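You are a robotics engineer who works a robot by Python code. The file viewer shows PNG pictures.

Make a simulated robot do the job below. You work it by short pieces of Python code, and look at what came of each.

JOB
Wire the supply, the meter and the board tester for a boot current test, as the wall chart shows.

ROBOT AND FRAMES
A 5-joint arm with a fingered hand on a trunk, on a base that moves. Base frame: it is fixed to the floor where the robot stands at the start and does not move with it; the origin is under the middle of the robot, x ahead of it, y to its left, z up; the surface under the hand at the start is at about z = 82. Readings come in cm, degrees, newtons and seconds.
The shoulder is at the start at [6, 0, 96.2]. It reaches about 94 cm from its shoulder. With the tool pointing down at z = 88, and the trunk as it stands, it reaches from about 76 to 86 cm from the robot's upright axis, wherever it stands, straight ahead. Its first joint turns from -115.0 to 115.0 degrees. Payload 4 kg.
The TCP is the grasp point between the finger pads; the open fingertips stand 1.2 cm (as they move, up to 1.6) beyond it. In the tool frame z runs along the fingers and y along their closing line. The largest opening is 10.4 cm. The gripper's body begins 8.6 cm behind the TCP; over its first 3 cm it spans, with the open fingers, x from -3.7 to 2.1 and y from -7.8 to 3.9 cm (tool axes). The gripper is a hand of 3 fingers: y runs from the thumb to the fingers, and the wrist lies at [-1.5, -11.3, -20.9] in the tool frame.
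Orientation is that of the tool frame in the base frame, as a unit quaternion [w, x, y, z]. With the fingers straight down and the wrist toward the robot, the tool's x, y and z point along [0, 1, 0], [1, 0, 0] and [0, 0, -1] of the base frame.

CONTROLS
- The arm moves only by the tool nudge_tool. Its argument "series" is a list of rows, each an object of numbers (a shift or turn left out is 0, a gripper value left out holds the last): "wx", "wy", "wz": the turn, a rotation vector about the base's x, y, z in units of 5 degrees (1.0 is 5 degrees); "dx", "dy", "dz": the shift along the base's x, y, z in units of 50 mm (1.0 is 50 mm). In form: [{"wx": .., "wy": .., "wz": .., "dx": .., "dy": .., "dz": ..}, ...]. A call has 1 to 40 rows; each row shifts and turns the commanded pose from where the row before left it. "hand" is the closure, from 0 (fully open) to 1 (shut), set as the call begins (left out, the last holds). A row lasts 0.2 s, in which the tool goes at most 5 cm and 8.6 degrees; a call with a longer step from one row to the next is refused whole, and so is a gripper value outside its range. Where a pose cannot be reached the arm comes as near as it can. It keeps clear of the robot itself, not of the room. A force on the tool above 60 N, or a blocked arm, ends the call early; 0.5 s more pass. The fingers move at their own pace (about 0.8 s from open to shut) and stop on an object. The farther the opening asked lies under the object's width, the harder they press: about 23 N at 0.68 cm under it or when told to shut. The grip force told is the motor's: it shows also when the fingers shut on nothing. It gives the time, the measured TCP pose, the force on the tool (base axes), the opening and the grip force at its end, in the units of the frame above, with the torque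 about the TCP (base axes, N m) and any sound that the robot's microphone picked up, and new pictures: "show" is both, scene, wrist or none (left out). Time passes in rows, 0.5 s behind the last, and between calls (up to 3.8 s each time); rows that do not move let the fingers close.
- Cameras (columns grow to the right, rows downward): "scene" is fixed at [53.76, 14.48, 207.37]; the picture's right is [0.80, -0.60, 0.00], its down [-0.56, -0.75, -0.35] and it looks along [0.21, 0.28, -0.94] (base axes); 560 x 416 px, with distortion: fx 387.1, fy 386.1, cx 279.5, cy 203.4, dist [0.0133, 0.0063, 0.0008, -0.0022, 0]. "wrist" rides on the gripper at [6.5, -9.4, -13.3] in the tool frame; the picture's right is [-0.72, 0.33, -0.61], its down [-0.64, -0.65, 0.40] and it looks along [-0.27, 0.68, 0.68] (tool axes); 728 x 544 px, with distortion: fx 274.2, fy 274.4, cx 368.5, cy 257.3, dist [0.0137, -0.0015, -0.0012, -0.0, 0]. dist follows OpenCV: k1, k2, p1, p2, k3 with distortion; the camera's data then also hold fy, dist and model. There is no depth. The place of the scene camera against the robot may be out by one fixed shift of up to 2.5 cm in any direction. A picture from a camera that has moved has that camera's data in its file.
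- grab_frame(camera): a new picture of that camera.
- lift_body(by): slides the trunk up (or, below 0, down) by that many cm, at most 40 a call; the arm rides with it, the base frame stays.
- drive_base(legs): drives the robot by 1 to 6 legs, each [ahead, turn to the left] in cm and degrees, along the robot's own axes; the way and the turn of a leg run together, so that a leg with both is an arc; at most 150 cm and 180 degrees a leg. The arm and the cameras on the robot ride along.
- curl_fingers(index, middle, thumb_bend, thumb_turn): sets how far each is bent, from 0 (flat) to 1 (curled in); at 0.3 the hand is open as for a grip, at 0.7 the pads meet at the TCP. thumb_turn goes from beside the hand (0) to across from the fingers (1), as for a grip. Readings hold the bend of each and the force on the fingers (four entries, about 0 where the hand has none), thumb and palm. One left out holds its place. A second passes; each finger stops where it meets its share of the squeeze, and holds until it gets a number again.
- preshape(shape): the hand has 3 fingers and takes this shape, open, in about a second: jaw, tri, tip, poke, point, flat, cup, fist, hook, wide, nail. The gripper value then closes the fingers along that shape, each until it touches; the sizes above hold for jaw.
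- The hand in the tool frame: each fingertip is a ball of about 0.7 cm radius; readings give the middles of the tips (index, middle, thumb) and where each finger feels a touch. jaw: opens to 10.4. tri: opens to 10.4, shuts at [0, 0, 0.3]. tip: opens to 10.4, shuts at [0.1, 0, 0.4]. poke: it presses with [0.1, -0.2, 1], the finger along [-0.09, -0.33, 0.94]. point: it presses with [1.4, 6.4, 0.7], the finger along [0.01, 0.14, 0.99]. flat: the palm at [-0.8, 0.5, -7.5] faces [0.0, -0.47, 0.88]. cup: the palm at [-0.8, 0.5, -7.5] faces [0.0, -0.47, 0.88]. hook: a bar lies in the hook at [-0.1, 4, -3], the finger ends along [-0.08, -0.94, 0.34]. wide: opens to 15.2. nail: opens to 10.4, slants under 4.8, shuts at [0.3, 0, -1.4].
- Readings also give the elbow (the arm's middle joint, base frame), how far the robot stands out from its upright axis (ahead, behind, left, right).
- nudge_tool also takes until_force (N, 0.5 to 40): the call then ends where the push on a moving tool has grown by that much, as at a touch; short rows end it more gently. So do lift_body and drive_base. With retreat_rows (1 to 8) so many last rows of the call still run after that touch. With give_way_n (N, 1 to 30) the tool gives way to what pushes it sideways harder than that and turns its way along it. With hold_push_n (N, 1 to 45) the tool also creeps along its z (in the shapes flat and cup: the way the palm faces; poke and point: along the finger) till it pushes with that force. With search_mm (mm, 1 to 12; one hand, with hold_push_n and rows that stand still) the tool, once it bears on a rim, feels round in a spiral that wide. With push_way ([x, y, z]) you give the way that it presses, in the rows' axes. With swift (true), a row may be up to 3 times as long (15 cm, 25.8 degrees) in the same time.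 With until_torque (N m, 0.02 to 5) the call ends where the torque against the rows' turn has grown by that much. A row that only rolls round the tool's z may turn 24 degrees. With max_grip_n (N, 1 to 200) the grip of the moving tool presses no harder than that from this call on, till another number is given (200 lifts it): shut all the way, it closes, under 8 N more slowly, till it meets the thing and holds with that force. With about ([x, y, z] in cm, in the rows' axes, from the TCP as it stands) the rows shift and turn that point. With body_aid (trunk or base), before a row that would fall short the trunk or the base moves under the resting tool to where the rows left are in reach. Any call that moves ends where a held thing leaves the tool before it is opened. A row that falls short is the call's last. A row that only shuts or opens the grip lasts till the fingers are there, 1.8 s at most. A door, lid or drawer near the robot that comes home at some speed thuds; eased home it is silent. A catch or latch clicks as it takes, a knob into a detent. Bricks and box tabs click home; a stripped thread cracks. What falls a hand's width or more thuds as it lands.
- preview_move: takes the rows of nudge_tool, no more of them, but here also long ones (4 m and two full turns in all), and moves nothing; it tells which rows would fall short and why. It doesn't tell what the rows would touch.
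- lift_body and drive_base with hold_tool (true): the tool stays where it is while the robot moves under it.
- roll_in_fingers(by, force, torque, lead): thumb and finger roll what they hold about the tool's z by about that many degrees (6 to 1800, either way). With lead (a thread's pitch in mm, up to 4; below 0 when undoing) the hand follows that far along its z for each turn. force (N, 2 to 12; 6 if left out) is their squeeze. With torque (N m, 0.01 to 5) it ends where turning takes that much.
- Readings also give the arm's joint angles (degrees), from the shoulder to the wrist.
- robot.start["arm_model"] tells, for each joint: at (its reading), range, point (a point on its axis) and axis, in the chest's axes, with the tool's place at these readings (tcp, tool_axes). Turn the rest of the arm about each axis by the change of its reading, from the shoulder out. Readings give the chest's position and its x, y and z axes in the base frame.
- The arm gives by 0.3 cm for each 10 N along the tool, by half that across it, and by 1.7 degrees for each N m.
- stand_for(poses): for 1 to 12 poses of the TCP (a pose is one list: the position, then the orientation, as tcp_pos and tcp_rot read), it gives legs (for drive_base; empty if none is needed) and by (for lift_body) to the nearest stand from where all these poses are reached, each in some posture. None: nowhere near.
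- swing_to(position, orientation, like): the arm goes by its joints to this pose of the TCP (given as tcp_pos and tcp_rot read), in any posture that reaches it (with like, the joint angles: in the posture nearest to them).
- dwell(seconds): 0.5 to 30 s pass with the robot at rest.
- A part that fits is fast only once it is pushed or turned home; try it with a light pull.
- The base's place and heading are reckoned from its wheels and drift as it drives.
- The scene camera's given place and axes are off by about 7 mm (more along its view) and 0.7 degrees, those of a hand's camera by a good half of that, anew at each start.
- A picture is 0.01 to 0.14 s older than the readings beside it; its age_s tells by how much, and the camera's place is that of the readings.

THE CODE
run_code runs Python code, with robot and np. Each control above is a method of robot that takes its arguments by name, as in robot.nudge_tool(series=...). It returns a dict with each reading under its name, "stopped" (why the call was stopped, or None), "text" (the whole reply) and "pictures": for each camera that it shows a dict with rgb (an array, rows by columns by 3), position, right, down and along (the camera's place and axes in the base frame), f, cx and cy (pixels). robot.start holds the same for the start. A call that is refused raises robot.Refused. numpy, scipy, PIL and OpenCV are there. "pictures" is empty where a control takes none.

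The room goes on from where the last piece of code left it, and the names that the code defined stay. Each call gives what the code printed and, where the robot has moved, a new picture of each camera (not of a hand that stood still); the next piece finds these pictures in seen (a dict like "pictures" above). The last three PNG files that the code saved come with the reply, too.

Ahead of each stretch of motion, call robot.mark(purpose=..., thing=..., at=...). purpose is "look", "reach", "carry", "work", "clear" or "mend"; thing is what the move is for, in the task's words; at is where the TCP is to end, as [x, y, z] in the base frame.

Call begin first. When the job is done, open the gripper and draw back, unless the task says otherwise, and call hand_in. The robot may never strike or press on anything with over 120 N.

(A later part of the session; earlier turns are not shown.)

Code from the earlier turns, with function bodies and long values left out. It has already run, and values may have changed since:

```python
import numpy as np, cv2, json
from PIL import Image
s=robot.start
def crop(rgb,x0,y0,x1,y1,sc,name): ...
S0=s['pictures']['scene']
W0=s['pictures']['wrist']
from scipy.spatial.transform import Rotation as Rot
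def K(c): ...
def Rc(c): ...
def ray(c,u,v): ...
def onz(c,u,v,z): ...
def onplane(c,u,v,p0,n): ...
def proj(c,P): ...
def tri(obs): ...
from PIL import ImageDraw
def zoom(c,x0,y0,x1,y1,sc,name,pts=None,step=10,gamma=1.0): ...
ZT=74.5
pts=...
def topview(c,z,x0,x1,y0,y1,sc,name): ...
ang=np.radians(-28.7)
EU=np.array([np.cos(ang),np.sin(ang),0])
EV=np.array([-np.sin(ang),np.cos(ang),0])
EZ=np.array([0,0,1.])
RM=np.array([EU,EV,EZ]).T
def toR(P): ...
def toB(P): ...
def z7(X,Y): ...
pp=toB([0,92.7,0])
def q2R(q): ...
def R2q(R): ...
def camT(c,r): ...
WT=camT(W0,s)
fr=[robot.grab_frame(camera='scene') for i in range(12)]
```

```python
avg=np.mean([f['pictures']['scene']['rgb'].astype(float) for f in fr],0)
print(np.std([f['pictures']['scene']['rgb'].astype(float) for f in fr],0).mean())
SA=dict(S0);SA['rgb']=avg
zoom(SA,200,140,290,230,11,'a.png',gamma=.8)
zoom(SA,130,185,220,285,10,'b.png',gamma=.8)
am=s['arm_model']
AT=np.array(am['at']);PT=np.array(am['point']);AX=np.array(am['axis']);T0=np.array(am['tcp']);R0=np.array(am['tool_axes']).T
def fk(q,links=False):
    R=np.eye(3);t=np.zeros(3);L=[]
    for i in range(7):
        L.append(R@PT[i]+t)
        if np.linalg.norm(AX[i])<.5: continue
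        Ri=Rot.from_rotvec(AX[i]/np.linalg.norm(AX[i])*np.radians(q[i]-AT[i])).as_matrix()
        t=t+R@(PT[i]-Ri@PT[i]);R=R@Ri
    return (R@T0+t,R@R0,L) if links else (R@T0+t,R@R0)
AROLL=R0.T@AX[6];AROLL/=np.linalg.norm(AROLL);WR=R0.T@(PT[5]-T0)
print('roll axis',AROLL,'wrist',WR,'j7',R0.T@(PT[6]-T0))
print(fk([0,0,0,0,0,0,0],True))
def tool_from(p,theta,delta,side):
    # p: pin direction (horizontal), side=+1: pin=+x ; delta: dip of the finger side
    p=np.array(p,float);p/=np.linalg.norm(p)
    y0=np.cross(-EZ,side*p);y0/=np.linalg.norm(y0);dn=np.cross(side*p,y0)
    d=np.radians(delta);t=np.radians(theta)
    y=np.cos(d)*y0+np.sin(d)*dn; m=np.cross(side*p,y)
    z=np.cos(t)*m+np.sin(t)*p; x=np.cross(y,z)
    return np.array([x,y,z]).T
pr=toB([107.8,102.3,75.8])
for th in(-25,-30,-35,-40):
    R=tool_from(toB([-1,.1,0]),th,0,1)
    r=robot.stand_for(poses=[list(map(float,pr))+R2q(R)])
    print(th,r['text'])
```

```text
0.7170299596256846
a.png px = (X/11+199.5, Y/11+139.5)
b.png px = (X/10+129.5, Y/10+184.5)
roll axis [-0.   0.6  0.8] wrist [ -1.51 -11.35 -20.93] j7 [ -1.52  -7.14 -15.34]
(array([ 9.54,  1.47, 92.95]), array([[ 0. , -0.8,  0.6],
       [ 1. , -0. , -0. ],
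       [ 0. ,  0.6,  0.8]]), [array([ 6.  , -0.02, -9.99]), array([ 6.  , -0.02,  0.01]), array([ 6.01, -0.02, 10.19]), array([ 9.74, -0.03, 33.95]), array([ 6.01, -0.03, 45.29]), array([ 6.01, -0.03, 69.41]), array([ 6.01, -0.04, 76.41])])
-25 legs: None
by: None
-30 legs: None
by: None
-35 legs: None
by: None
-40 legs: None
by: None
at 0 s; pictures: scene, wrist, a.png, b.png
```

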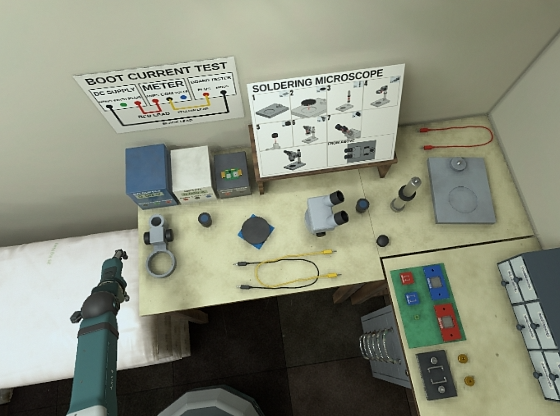

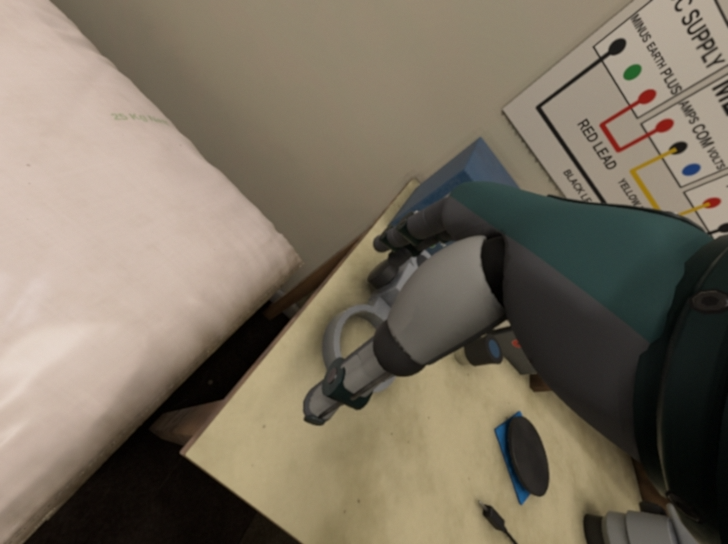

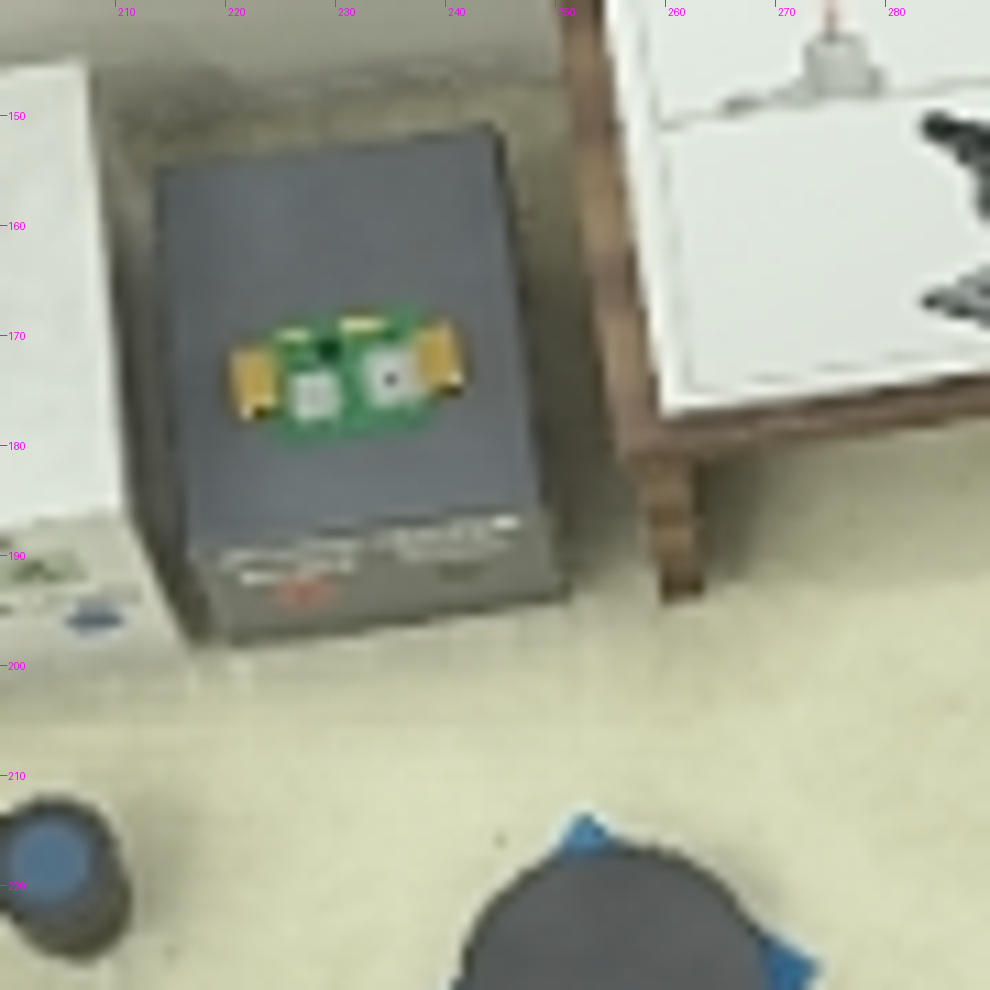

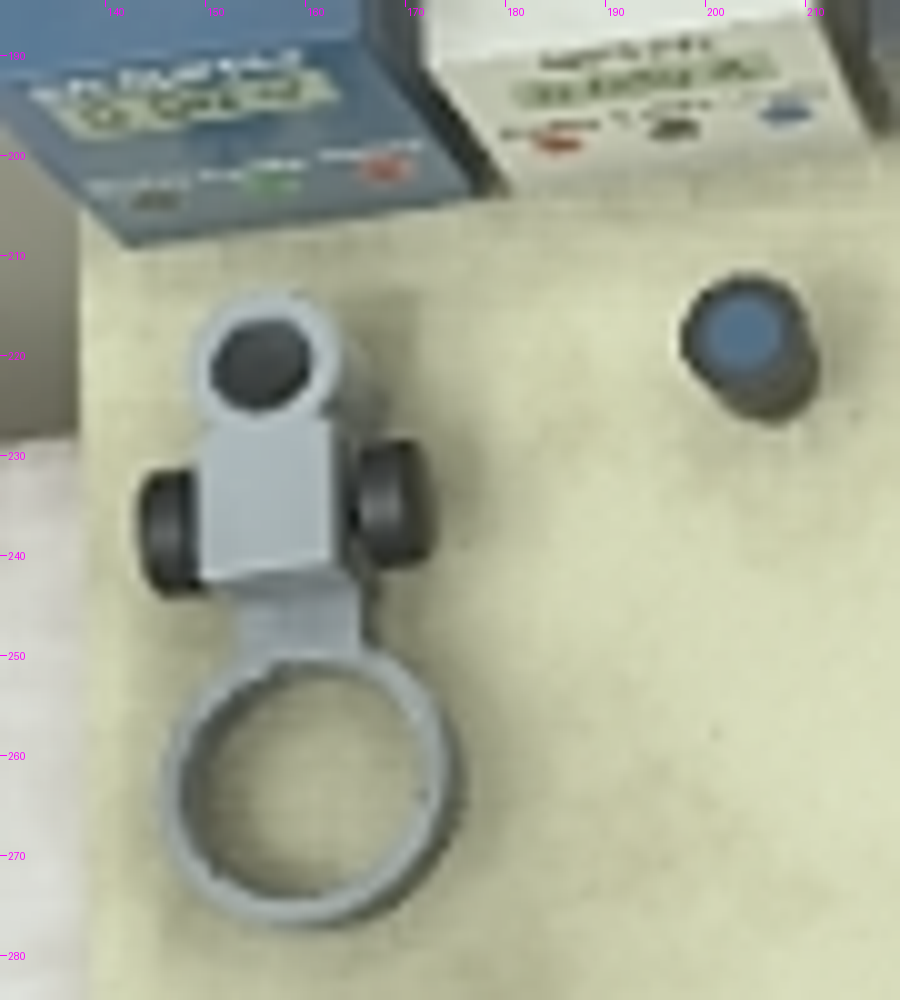

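```python
L1=np.hypot(3.74,33.94);A1=np.degrees(np.arctan2(3.74,33.94));L2=np.hypot(3.73,35.46);A2=np.degrees(np.arctan2(3.73,35.46))
def shoulder(b): # b=(x,y,heading deg,chest z) base frame
    h=np.radians(b[2]);return np.array([b[0]+6*np.cos(h),b[1]+6*np.sin(h),b[3]])
def ik(P,R,b):
    sh=shoulder(b);w=np.array(P)+R@WR;d=w-sh;rr=np.hypot(d[0],d[1]);er=np.array([d[0],d[1],0])/rr;el=np.cross(EZ,er)
    a=R@AROLL;err=np.degrees(np.arcsin(a@el))
    q1=-((np.degrees(np.arctan2(er[1],er[0]))-b[2]+180)%360-180)
    D=np.hypot(rr,d[2]);c=np.clip((D*D-L1*L1-L2*L2)/(2*L1*L2),-1,1);e=np.degrees(np.arccos(c))
    q4=e+A1+A2
    q2=np.degrees(np.arctan2(rr,d[2]))-np.degrees(np.arctan2(L2*np.sin(np.radians(e)),L1+L2*c))-A1
    pit=np.degrees(np.arctan2(a@er,a[2]))%360
    q6=pit-q2-q4
    x=R[:,0];q7=np.degrees(np.arctan2(np.cross(el,x)@a,el@x))
    elb=sh+L1*(np.sin(np.radians(q2+A1))*er+np.cos(np.radians(q2+A1))*EZ)
    return dict(q=np.array([q1,q2,0,q4,0,q6,q7]),err=err,D=D,wrist=w,elbow=elb)
def bstate(r):
    c=r['chest position'];return (c[0],c[1],r['robot x, y, heading'][2],c[2])
print(ik(s['tcp_pos'],q2R(s['tcp_rot']),bstate(s)))
from scipy.optimize import brentq,least_squares
def stand(U,V,hr,z): # room position, heading from U axis
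    p=toB([U,V,0]);return (p[0],p[1],hr-28.7,z)
def solve_theta(P,p,delta,side,b):
    f=lambda t:ik(P,tool_from(p,t,delta,side),b)['err']
    return brentq(f,-80,80)
def solve_delta(P,p,theta,side,b):
    f=lambda d:ik(P,tool_from(p,theta,d,side),b)['err']
    return brentq(f,-40,85)
for (U,V) in [(48,24),(50,28),(50,32),(52,34),(50,38)]:
  for de in (0,-10,-20):
    b=stand(U,V,54,96.3);p=toB([-1,.1,0])
    th=solve_theta(pr,p,de,1,b);R=tool_from(p,th,de,1);k=ik(pr,R,b)
    print(U,V,de,round(th,1),k['q'],round(k['D'],1),toR(k['wrist']), robot.stand_for(poses=[list(map(float,pr))+R2q(R)])['text'].replace('\n',' '))
```

```text
{'q': array([-69.14,  22.87,   0.  ,  88.92,   0.  ,  31.26,   0.32]), 'err': np.float64(0.0358474557666966), 'D': np.float64(54.77553058173414), 'wrist': array([ 24.08,  47.66, 116.4 ]), 'elbow': array([ 11.86,  15.6 , 126.1 ])}
48 24 0 -27.0 [  0.76  84.56   0.    12.29   0.    38.53 -40.23] 78.6 [98.56 91.81 95.14] legs: None by: None
48 24 -10 -32.4 [  0.79  86.97   0.    12.29   0.    24.77 -39.53] 75.2 [96.48 88.97 92.03] legs: None by: None
48 24 -20 -36.5 [  0.87  89.8    0.    12.29   0.    11.34 -37.5 ] 72.8 [94.97 86.77 88.58] legs: None by: None
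50 28 0 -27.5 [  1.25  84.67   0.    12.29   0.    38.12 -40.91] 74.1 [98.37 91.83 95.06] legs: None by: None
50 28 -10 -33.0 [  1.28  87.27   0.    12.29   0.    24.14 -40.2 ] 70.7 [96.27 89.01 91.92] legs: None by: None
50 28 -20 -37.2 [  1.37  78.46   0.    35.48   0.    -0.86 -38.13] 68.4 [94.75 86.84 88.44] legs: None by: None
50 32 0 -29.4 [  2.79  84.95   0.    12.29   0.    36.86 -43.1 ] 70.6 [97.76 91.89 94.78] legs: None by: None
50 32 -10 -35.2 [  2.82  72.01   0.    43.14   0.     7.41 -42.34] 67.3 [95.6  89.15 91.53] legs: None by: None
50 32 -20 -39.5 [  2.92  69.35   0.    54.73   0.   -12.16 -40.11] 65.1 [94.07 87.07 88.  ] legs: None by: None
52 34 0 -29.1 [  2.59  71.13   0.    39.37   0.    23.73 -42.82] 67.9 [97.84 91.89 94.82] legs: None by: None
52 34 -10 -34.9 [  2.62  64.96   0.    57.16   0.     0.59 -42.06] 64.5 [95.69 89.13 91.58] legs: None by: None
52 34 -20 -39.2 [  2.72  63.89   0.    65.89   0.   -17.71 -39.86] 62.3 [94.16 87.04 88.05] legs: None by: None
50 38 0 -32.6 [  5.3   64.72   0.    52.96   0.    14.58 -46.78] 65.5 [96.71 92.   94.24] legs: None by: None
50 38 -10 -38.9 [  5.34  61.21   0.    66.18   0.    -6.92 -45.91] 62.2 [94.47 89.39 90.79] legs: None by: None
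50 38 -20 -43.5 [  5.45  61.37   0.    72.97   0.   -24.54 -43.41] 60.2 [92.95 87.49 87.16] legs: None by: None
at 0 s; pictures: scene, wrist
```

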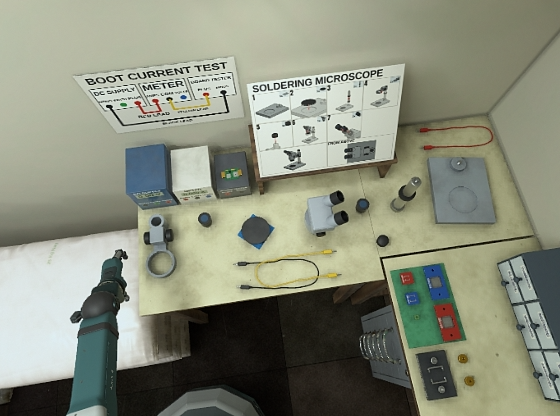

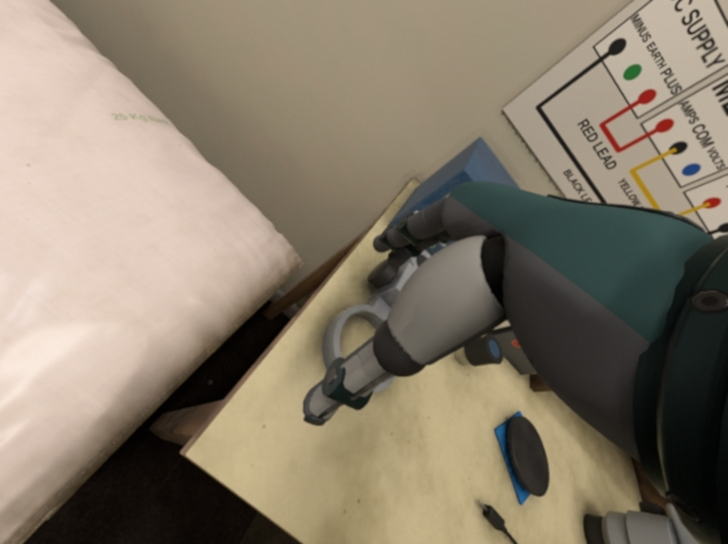

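```python
zoom(SA,290,140,470,260,6.5,'a.png',gamma=.8)
zoom(SA,235,50,420,215,6,'b.png',gamma=.8)
# does stand_for know of furniture? same reach, open floor side and table side
for (U,V,h) in [(30,-30,-60),(40,20,60),(45,24,60),(45,30,60),(35,35,90),(35,28,90)]:
    b=stand(U,V,h,96.3);p,R=fk([0,75,0,30,0,35,-30]);Rz=Rot.from_euler('z',b[2],degrees=True).as_matrix()
    P=Rz@p+np.array([b[0],b[1],b[3]]);r=robot.stand_for(poses=[list(map(float,P))+R2q(Rz@R)])
    print(U,V,h,toR(P),r['text'].replace('\n',' '))
```

```text
a.png px = (X/6.5+289.5, Y/6.5+139.5)
b.png px = (X/6+234.5, Y/6+49.5)
30 -30 -60 [  73.18 -105.74   75.42] legs: [[0.0, -82.9], [60.47, 0.0], [0.0, 82.9]] by: 0.0
40 20 60 [84.   95.27 75.42] legs: [[0.0, 8.1], [53.03, 0.0], [0.0, -8.1]] by: 10.0
45 24 60 [89.   99.27 75.42] legs: None by: None
45 30 60 [ 89.   105.27  75.42] legs: None by: None
35 35 90 [ 35.47 122.18  75.42] legs: [[0.0, 23.2], [57.12, 0.0], [0.0, 36.8]] by: 10.0
35 28 90 [ 35.47 115.18  75.42] legs: [[0.0, 26.6], [50.31, 0.0], [0.0, -26.6]] by: 10.0
at 0 s; pictures: scene, wrist, a.png, b.png
```

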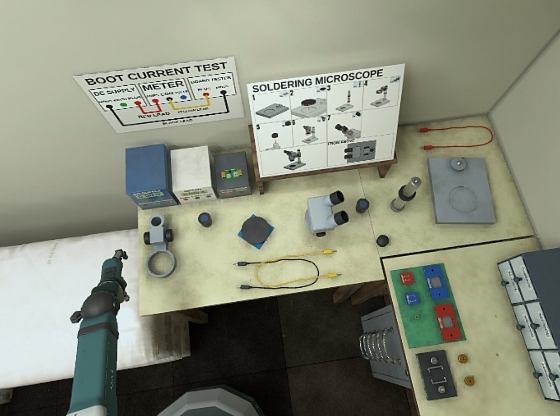

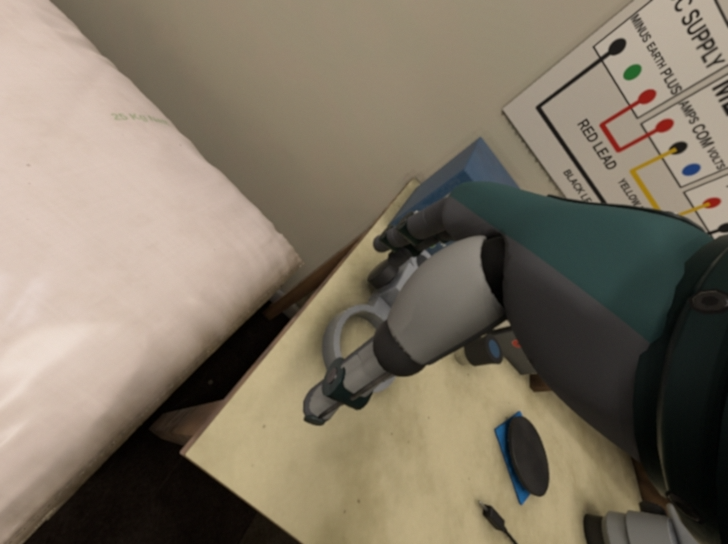

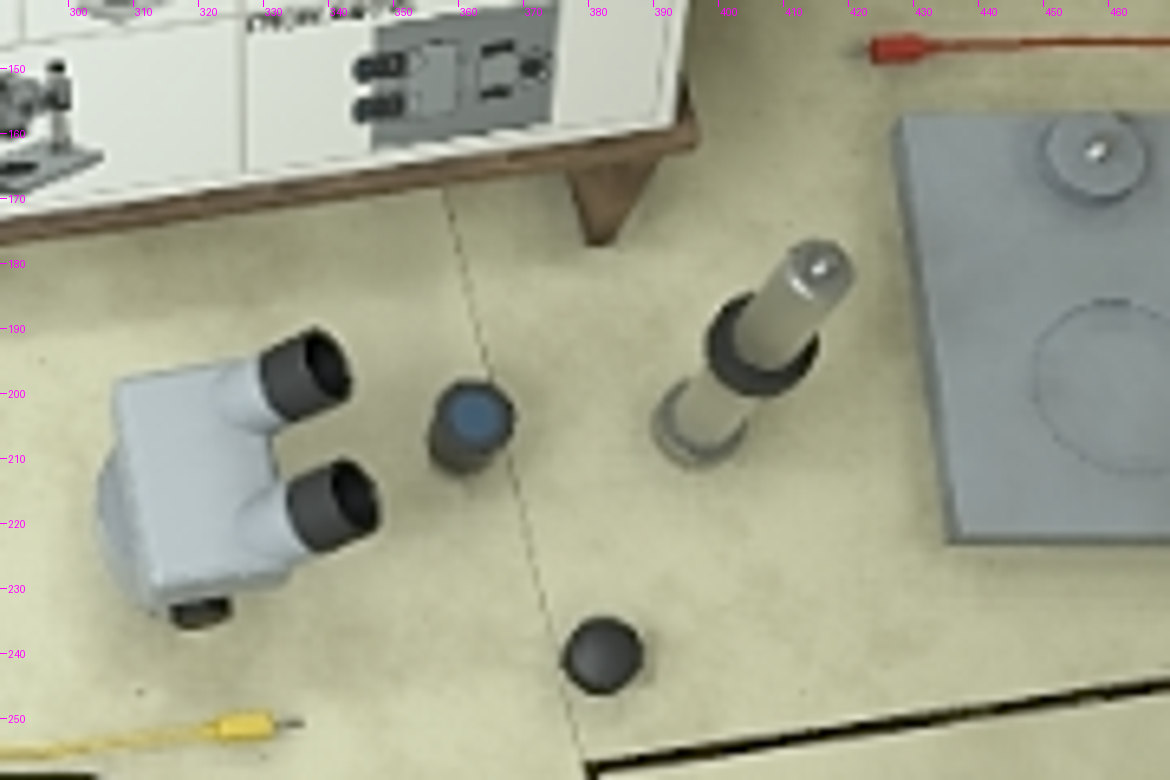

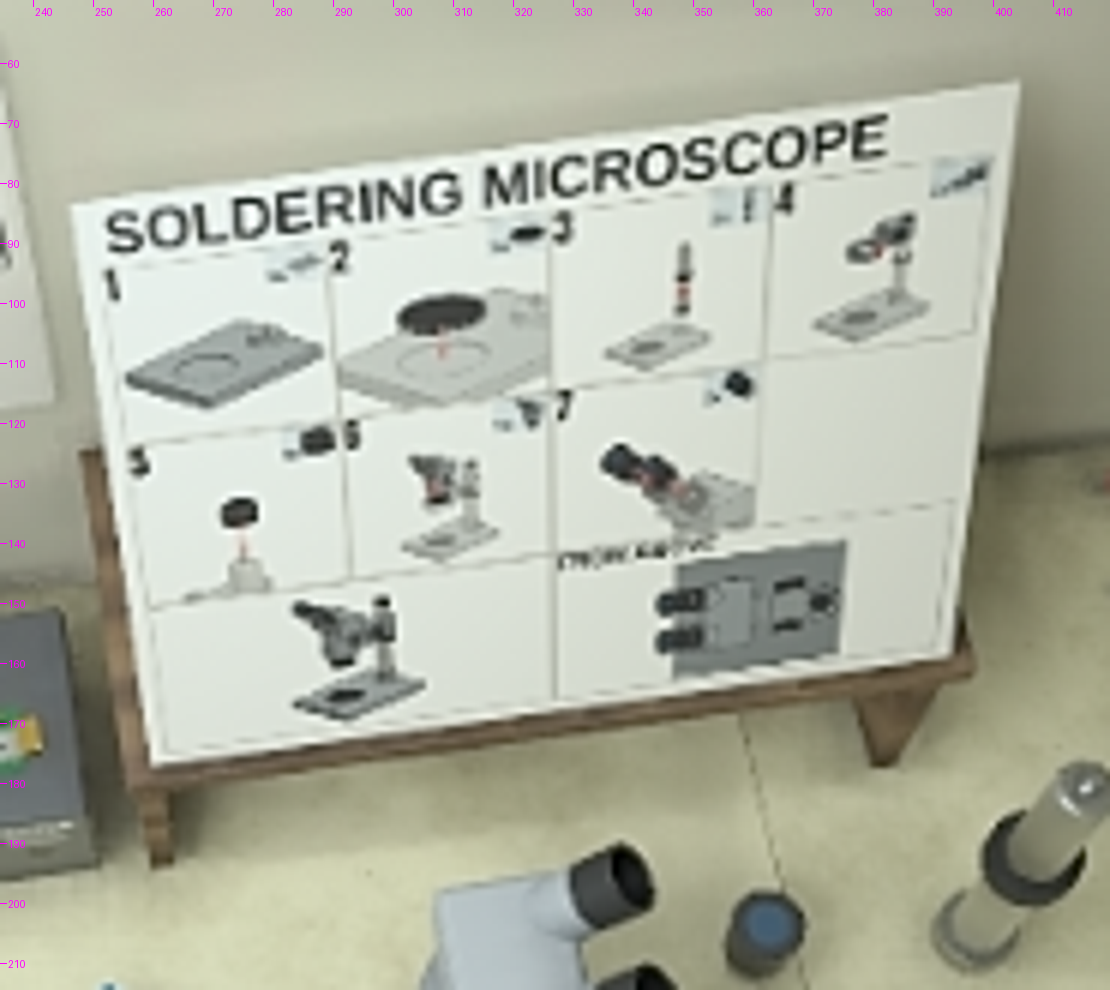

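```python
def z65(X,Y): return X/6.5+289.5,Y/6.5+139.5
def z6(X,Y): return X/6+234.5,Y/6+49.5
def height(c,base,top):
    B=onz(c,*base,ZT);o,d=ray(c,*top)
    t=((B-o)[:2]@d[:2])/(d[:2]@d[:2]);return toR(B),toR(o+t*d)
print('post',height(S0,z65(698,425),z65(820,270)))
print('eye2',height(S0,z65(462,443),z65(478,416)))
print('eye1',height(S0,(206.7,221.7),(203.9,217.8)))
print('knob',toR(onz(S0,*z65(603,655),ZT+2)))
print('head',[toR(onz(S0,*z65(*p),z)) for p,z in[((150,510),80),((320,365),90),((345,495),90),((120,380),86)]])
print('plate',[toR(onz(S0,*z65(*p),ZT+2)) for p in[(900,115),(950,540),(1095,155)]],toR(onz(S0,484,158,ZT+2)))
print('legs',toR(onz(S0,*z6(160,865),ZT)),toR(onz(S0,*z6(883,767),ZT)))
lr=toB([0,92.2,0])
print('shelf',[toR(onplane(S0,*z6(*p),lr,EV)) for p in[(120,790),(972,675),(155,762),(950,655)]])
print('shelf back',[toR(onz(S0,*z6(80,452),z)) for z in (84,86,88,90)])
for z in (100,105,110,115,120): print(z,toR(onz(S0,*z6(72,205),z)),toR(onz(S0,*z6(1020,80),z)))
print('cloth',[toR(onz(S0,u,v,ZT)) for u,v in[(237.5,234),(253,213.5),(274,227.5),(258.5,249)]])
```

```text
post (array([89.81, 80.74, 74.5 ]), array([89.68, 80.9 , 95.86]))
eye2 (array([76.43, 81.61, 74.5 ]), array([76.44, 81.6 , 78.88]))
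eye1 (array([20.48, 84.36, 74.5 ]), array([20.33, 84.3 , 79.23]))
knob [80.73 68.01 76.5 ]
head [array([57.64, 78.5 , 80.  ]), array([66.05, 81.69, 90.  ]), array([65.91, 74.74, 90.  ]), array([56.52, 83.84, 86.  ])]
plate [array([105.48,  97.15,  76.5 ]), array([100.97,  71.61,  76.5 ]), array([115.88,  93.02,  76.5 ])] [126.23  93.76  76.5 ]
legs [41.23 92.32 74.5 ] [86.92 92.35 74.5 ]
shelf [array([39.49, 92.2 , 86.84]), array([88.96, 92.2 , 87.05]), array([41.63, 92.2 , 89.99]), array([86.77, 92.2 , 90.19])]
shelf back [array([ 39.84, 116.31,  84.  ]), array([ 39.84, 115.05,  86.  ]), array([ 39.85, 113.79,  88.  ]), array([ 39.85, 112.53,  90.  ])]
100 [ 41.32 122.1  100.  ] [ 95.82 122.84 100.  ]
105 [ 41.27 118.21 105.  ] [ 93.23 118.91 105.  ]
110 [ 41.22 114.31 110.  ] [ 90.64 114.98 110.  ]
115 [ 41.17 110.42 115.  ] [ 88.05 111.06 115.  ]
120 [ 41.11 106.53 120.  ] [ 85.46 107.13 120.  ]
cloth [array([30.92, 78.18, 74.5 ]), array([37.3 , 85.05, 74.5 ]), array([44.09, 78.69, 74.5 ]), array([37.62, 71.67, 74.5 ])]
at 0 s; pictures: none, as the robot has not moved
```

```python
LOG=[];PIC=[]
def show(r,full=False):
    global last
    last=r;LOG.append(r)
    print('t',r['time_s'],'tcpR',toR(r['tcp_pos']),'F_R',toR(r['wrist_force']),'T',r['ft_torque'],'w',r['gripper_width'],'grip',r['grip_force'],'stopped',r['stopped'])
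    print('  q',r['joint angles'],'base',r['robot x, y, heading'],'chest z',r['chest position'][2],'ff',r['finger forces'],'tips',r['fingertips'])
    for k in r:
        if k not in s and k not in('taken',): print('  ',k,r[k])
    if full: print(r['text'])
def L3(p): return [round(float(v),1) for v in p]
robot.mark(purpose='reach',thing='yellow lead',at=L3(toB([22.5,87.2,95.5])))
r=robot.drive_base(legs=[[44.6,9.0]]);show(r,True)
```

```text
t 2.9 tcpR [23.99 87.62 95.35] F_R [ 0.   0.  -0.1] T [0.04, 0.02, -0.01] w 10.4 grip 0.1 stopped None
  q [-69.2, 22.9, 0.0, 88.9, 0.0, 31.2, 0.4] base [45.58, 3.47, 8.6] chest z 96.19 ff [0.1, 0.1, 0.0, 0.0, 0.0, 0.0] tips [[0.65, 5.81, 0.29], [-1.09, 5.88, 0.45], [0.07, -5.88, 0.16]]
time_s: 2.9
tcp_pos: [63.12, 65.33, 95.35]
tcp_rot: [-0.001, 0.11, 0.994, -0.001]
wrist_force: [0.0, 0.0, -0.1]
ft_torque: [0.04, 0.02, -0.01]
gripper_width: 10.4
grip_force: 0.1
shape: jaw
bend: [0.3, 0.3, 0.3, 0.97]
finger forces: [0.1, 0.1, 0.0, 0.0, 0.0, 0.0]
fingertips: [[0.65, 5.81, 0.29], [-1.09, 5.88, 0.45], [0.07, -5.88, 0.16]]
joint angles: [-69.2, 22.9, 0.0, 88.9, 0.0, 31.2, 0.4]
elbow: [55.01, 19.9, 125.83]
trunk travel left (down, up): [-47.5, 51.5]
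robot x, y, heading: [45.58, 3.47, 8.6]
stands out: [31.3, 28.6, 65.9, 32.6]
chest position: [45.45, 3.26, 96.19]
chest axes: [[0.9891, 0.1475, -0.0002], [-0.1475, 0.9891, -0.0002], [0.0002, 0.0003, 1.0]]
at 3 s; pictures: scene, wrist
```

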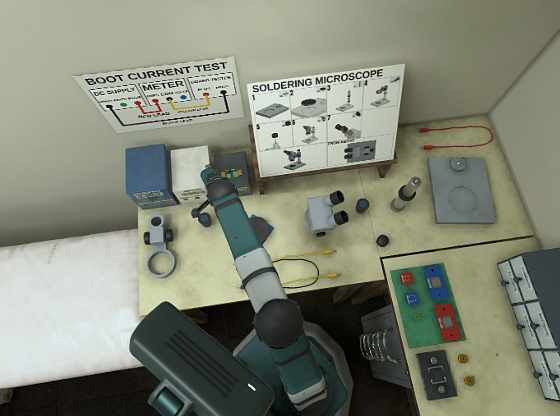

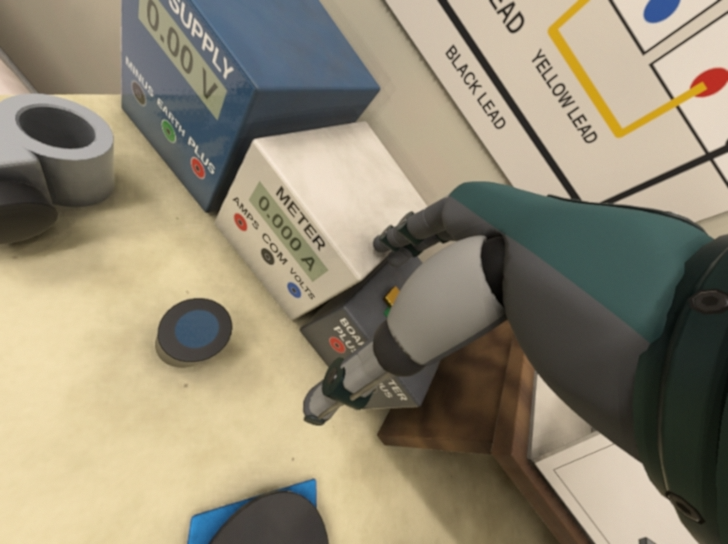

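```python
def keep(name,cam='wrist'):
    r=robot.grab_frame(camera=cam);c=dict(r['pictures'][cam]);c['r']=last;globals()[name]=c;return c
W1=dict(seen['wrist']);W1['r']=last;S1=dict(seen['scene'])
print(camT(W1,last)['position'],camT(W1,last)['along'],camT(W1,last)['right'])
zoom(W1,0,50,260,260,4.5,'a.png',step=20,gamma=.8)
zoom(W1,140,190,440,460,4,'b.png',step=20,gamma=.8)
zoom(S1,110,150,420,416,3.6,'c.png',step=20,gamma=.6)
```

```text
[  6.37  -9.61 -13.3 ] [-0.27  0.68  0.68] [-0.72  0.33 -0.61]
a.png px = (X/4.5+-0.5, Y/4.5+49.5)
b.png px = (X/4+139.5, Y/4+189.5)
c.png px = (X/3.6+109.5, Y/3.6+149.5)
at 3 s; pictures: a.png, b.png, c.png
```

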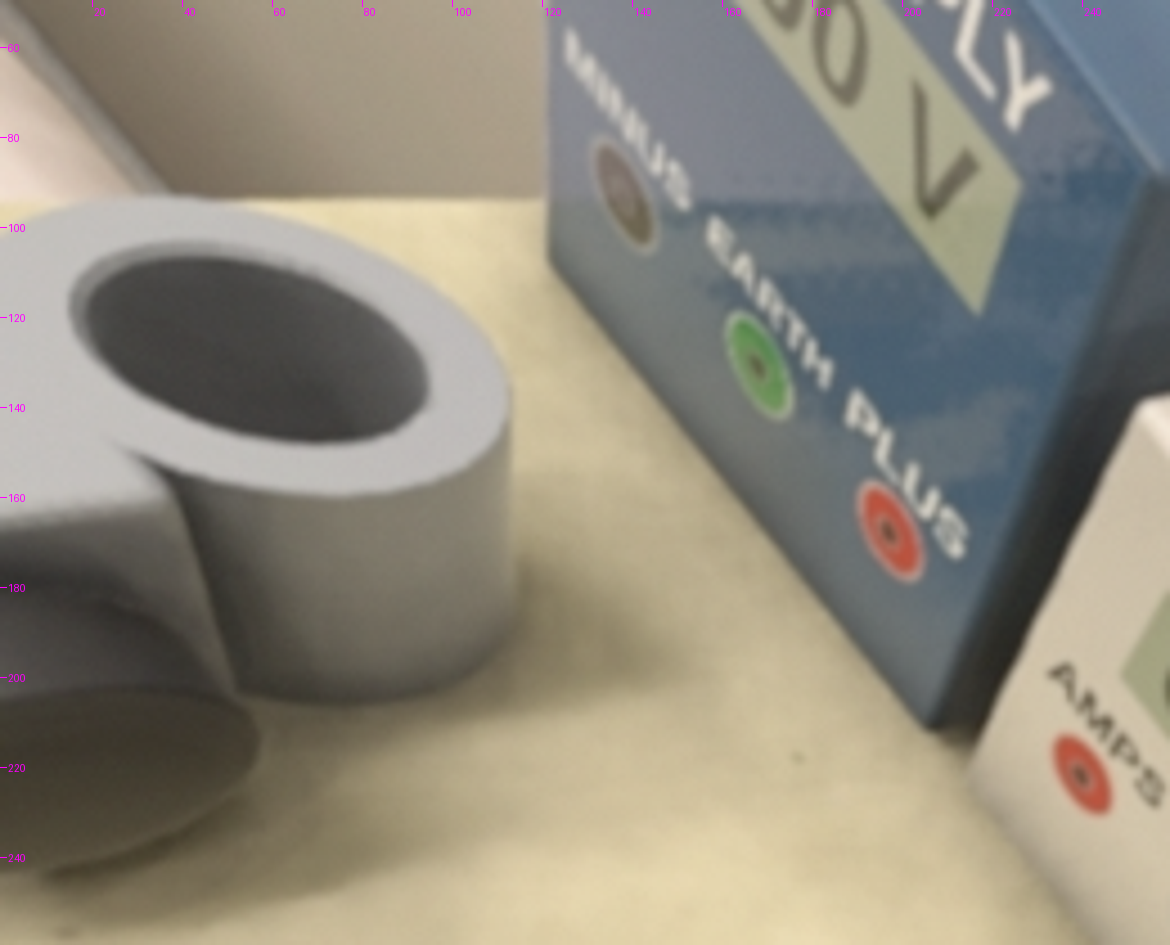

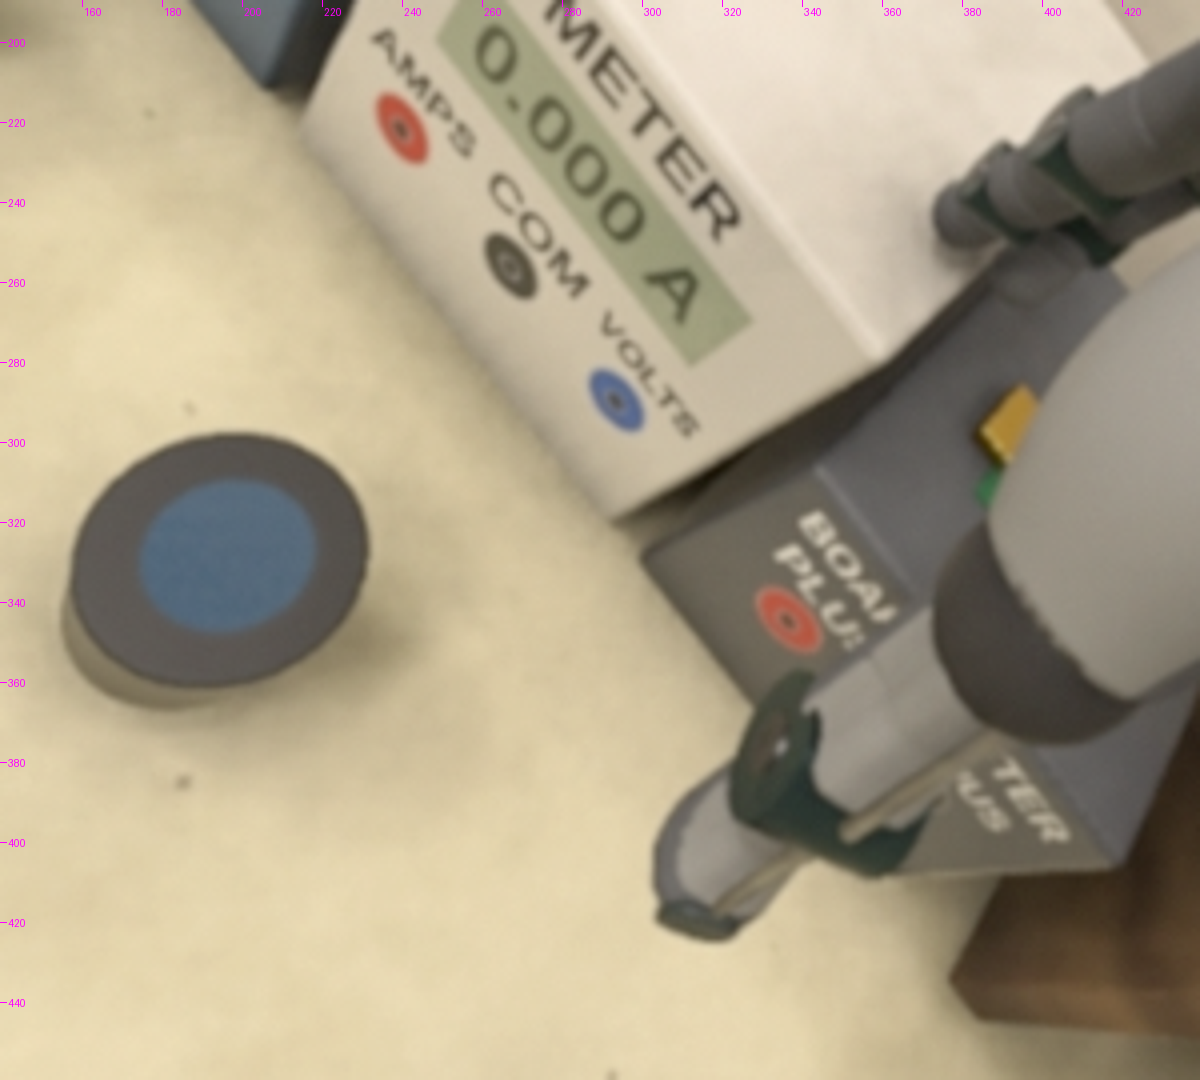

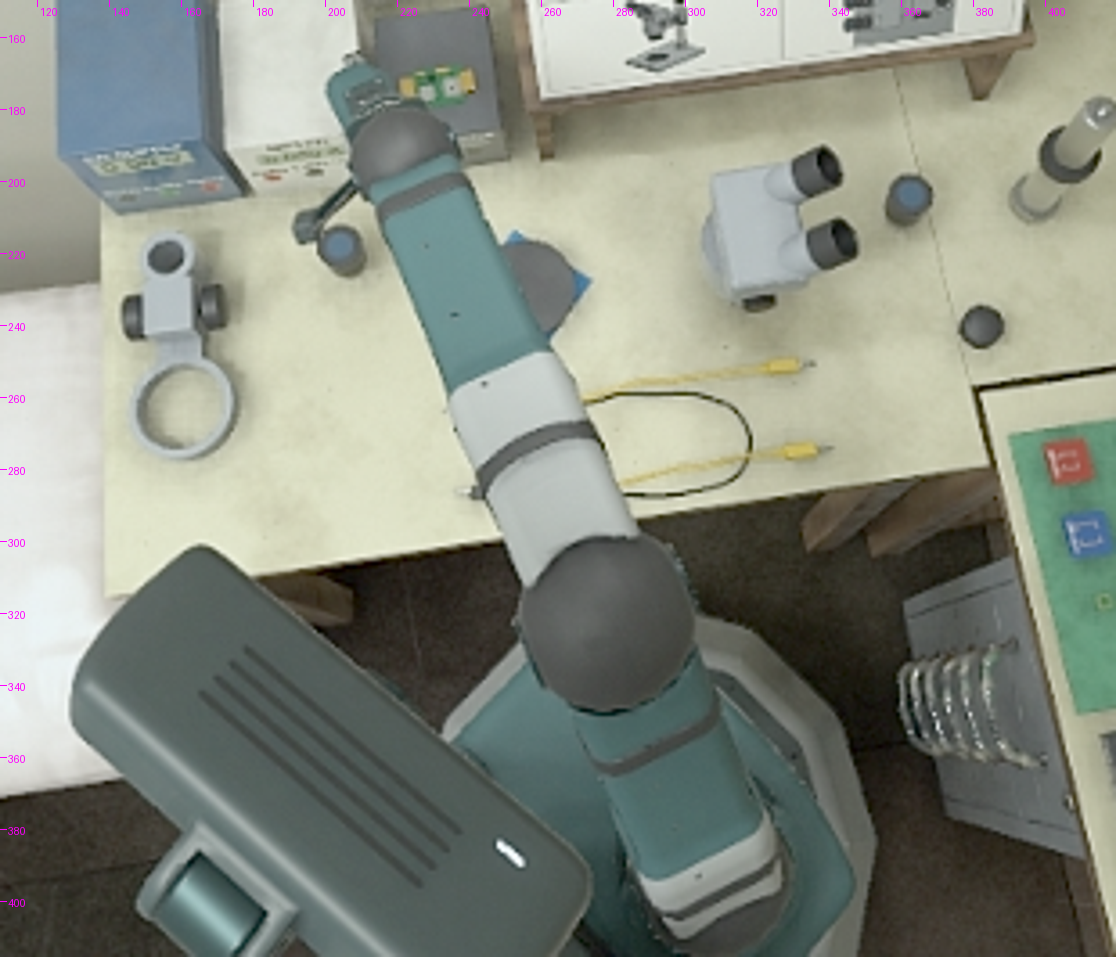

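```python
def z36(X,Y): return X/3.6+109.5,Y/3.6+149.5
b=bstate(last);Rb=Rot.from_euler('z',b[2],degrees=True).as_matrix()
def inrob(P): return Rb.T@(P-np.array([b[0],b[1],0]))
for z in (70,78,84,90):
    print('trunk',z,[inrob(onz(S1,*z36(*p),z))[:2] for p in[(447,735),(522,655),(800,780),(855,880),(815,950)]])
for z in (10,20,30,40):
    print('base',z,[np.round(np.hypot(*inrob(onz(S1,*z36(*p),z))[:2]),1) for p in[(875,835),(838,705),(750,628),(700,615),(520,640),(445,718),(862,940)]])
print('wrist/elbow px',proj(S1,[ik(last['tcp_pos'],q2R(last['tcp_rot']),b)['wrist'],last['elbow'],W1['position'],shoulder(b)]),z36(404,150),z36(608,622),z36(308,228))
z45=lambda X,Y:(X/4.5-.5,Y/4.5+49.5);z4=lambda X,Y:(X/4+139.5,Y/4+189.5)
obs1={'sM':z45(623,196),'sE':z45(758,364),'sP':z45(889,530),'mA':z4(402,129),'mC':z4(510,266),'mV':z4(616,400),'tP':z4(788,621)}
sc={'sM':(213,489),'sE':(295,479),'sP':(375,468),'mA':(495,449),'mC':(576,440),'mV':(655,429),'tP':(789,411),'tM':(886,399)}
for k,v in obs1.items():
    P,e=tri([(W1,*v),(S0,*z7(*sc[k]))]);print(k,toR(P),e,toR(onz(W1,*v,78.3)))
for v in [z45(550,262),z45(932,730),z4(300,130),z4(613,522),z4(642,558)]: print('foot',toR(onz(W1,*v,74.5)))
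for z in (78.5,79,79.5,80,80.5):
    print(z,'collar',[toR(onz(W1,*z45(*p),z))[:2] for p in[(250,345),(510,400),(440,290),(440,478)]],'eye',[toR(onz(W1,*z4(*p),z))[:2] for p in[(225,557),(368,545),(72,580)]])
print('collar foot',[toR(onz(W1,*z45(*p),74.5))[:2] for p in[(515,600),(450,688),(350,706)]])
```

```text
trunk 70 [array([-1.93, 19.36]), array([ 7.7 , 19.43]), array([17.82, -6.32]), array([ 15.15, -15.21]), array([  8.57, -16.29])]
trunk 78 [array([-1.24, 18.81]), array([ 7.83, 18.87]), array([17.36, -5.38]), array([ 14.84, -13.75]), array([  8.65, -14.77])]
trunk 84 [array([-0.73, 18.39]), array([ 7.93, 18.45]), array([17.01, -4.67]), array([ 14.61, -12.66]), array([  8.71, -13.63])]
trunk 90 [array([-0.21, 17.98]), array([ 8.02, 18.03]), array([16.67, -3.96]), array([ 14.38, -11.56]), array([  8.76, -12.49])]
base 10 [np.float64(33.8), np.float64(33.5), np.float64(31.0), np.float64(29.0), np.float64(26.4), np.float64(25.9), np.float64(33.8)]
base 20 [np.float64(32.1), np.float64(32.1), np.float64(30.0), np.float64(28.2), np.float64(25.7), np.float64(25.0), np.float64(31.8)]
base 30 [np.float64(30.4), np.float64(30.7), np.float64(29.0), np.float64(27.3), np.float64(25.0), np.float64(24.1), np.float64(29.8)]
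base 40 [np.float64(28.7), np.float64(29.4), np.float64(28.0), np.float64(26.5), np.float64(24.3), np.float64(23.2), np.float64(27.9)]
wrist/elbow px [[212.06 193.68]
 [268.19 320.75]
 [186.91 209.98]
 [295.96 387.62]] (221.72222222222223, 191.16666666666666) (278.3888888888889, 322.27777777777777) (195.05555555555554, 212.83333333333331)
sM [ 4.02 87.14 91.34] [0.08 0.08] [-8.39 94.87 78.3 ]
sE [ 8.07 86.41 92.74] [0.17 0.17] [-3.25 94.9  78.3 ]
sP [12.01 85.49 94.56] [0.35 0.35] [ 1.97 94.88 78.3 ]
mA [17.26 84.19 97.23] [0.97 0.97] [ 9.96 94.85 78.3 ]
mC [18.69 87.96 89.68] [1.5 1.5] [15.15 94.84 78.3 ]
mV [21.37 93.25 79.28] [1.33 1.33] [20.35 94.85 78.3 ]
tP [28.93 92.92 79.89] [0.87 0.87] [29.12 94.79 78.3 ]
foot [-9.93 94.15 74.5 ]
foot [ 5.8  94.29 74.5 ]
foot [ 7.41 94.25 74.5 ]
foot [23.49 94.25 74.5 ]
foot [25.03 94.25 74.5 ]
78.5 collar [array([-4.68, 85.95]), array([-2.83, 89.3 ]), array([-5.75, 89.65]), array([-1.16, 87.12])] eye [array([17.82, 84.15]), array([19.54, 86.7 ]), array([16.43, 81.69])]
79 collar [array([-4.26, 85.8 ]), array([-2.44, 89.09]), array([-5.31, 89.43]), array([-0.8 , 86.95])] eye [array([17.87, 84.02]), array([19.55, 86.53]), array([16.5 , 81.61])]
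79.5 collar [array([-3.85, 85.64]), array([-2.05, 88.88]), array([-4.87, 89.22]), array([-0.45, 86.77])] eye [array([17.91, 83.9 ]), array([19.57, 86.36]), array([16.57, 81.53])]
80 collar [array([-3.43, 85.49]), array([-1.67, 88.67]), array([-4.44, 89.  ]), array([-0.09, 86.6 ])] eye [array([17.96, 83.78]), array([19.59, 86.2 ]), array([16.64, 81.44])]
80.5 collar [array([-3.01, 85.33]), array([-1.28, 88.46]), array([-4.  , 88.79]), array([ 0.27, 86.43])] eye [array([18.  , 83.65]), array([19.6 , 86.03]), array([16.7 , 81.36])]
collar foot [array([-0.58, 88.06]), array([ 1.2 , 85.81]), array([ 1.07, 84.12])]
at 3 s; pictures: none, as the robot has not moved
```

```python
def adj(c,dp,dr):
    d=dict(c);R=Rot.from_rotvec(np.radians(dr)).as_matrix();d['position']=np.array(c['position'])+dp
    for k in('right','down','along'): d[k]=R@np.array(c[k])
    return d
def wadj(c,x):
    Rt=q2R(c['r']['tcp_rot']);return adj(c,Rt@x[:3],Rt@x[3:6])
W0=dict(W0);W0['r']=s
zoom(W0,150,400,330,544,6,'a.png',step=20,gamma=.8)
zoom(W0,450,320,728,544,4.2,'b.png',step=20,gamma=.8)
zoom(S0,40,225,160,416,5,'c.png',step=20,gamma=.7)
```

```text
a.png px = (X/6+149.5, Y/6+399.5)
b.png px = (X/4.2+449.5, Y/4.2+319.5)
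c.png px = (X/5+39.5, Y/5+224.5)
at 3 s; pictures: a.png, b.png, c.png
```

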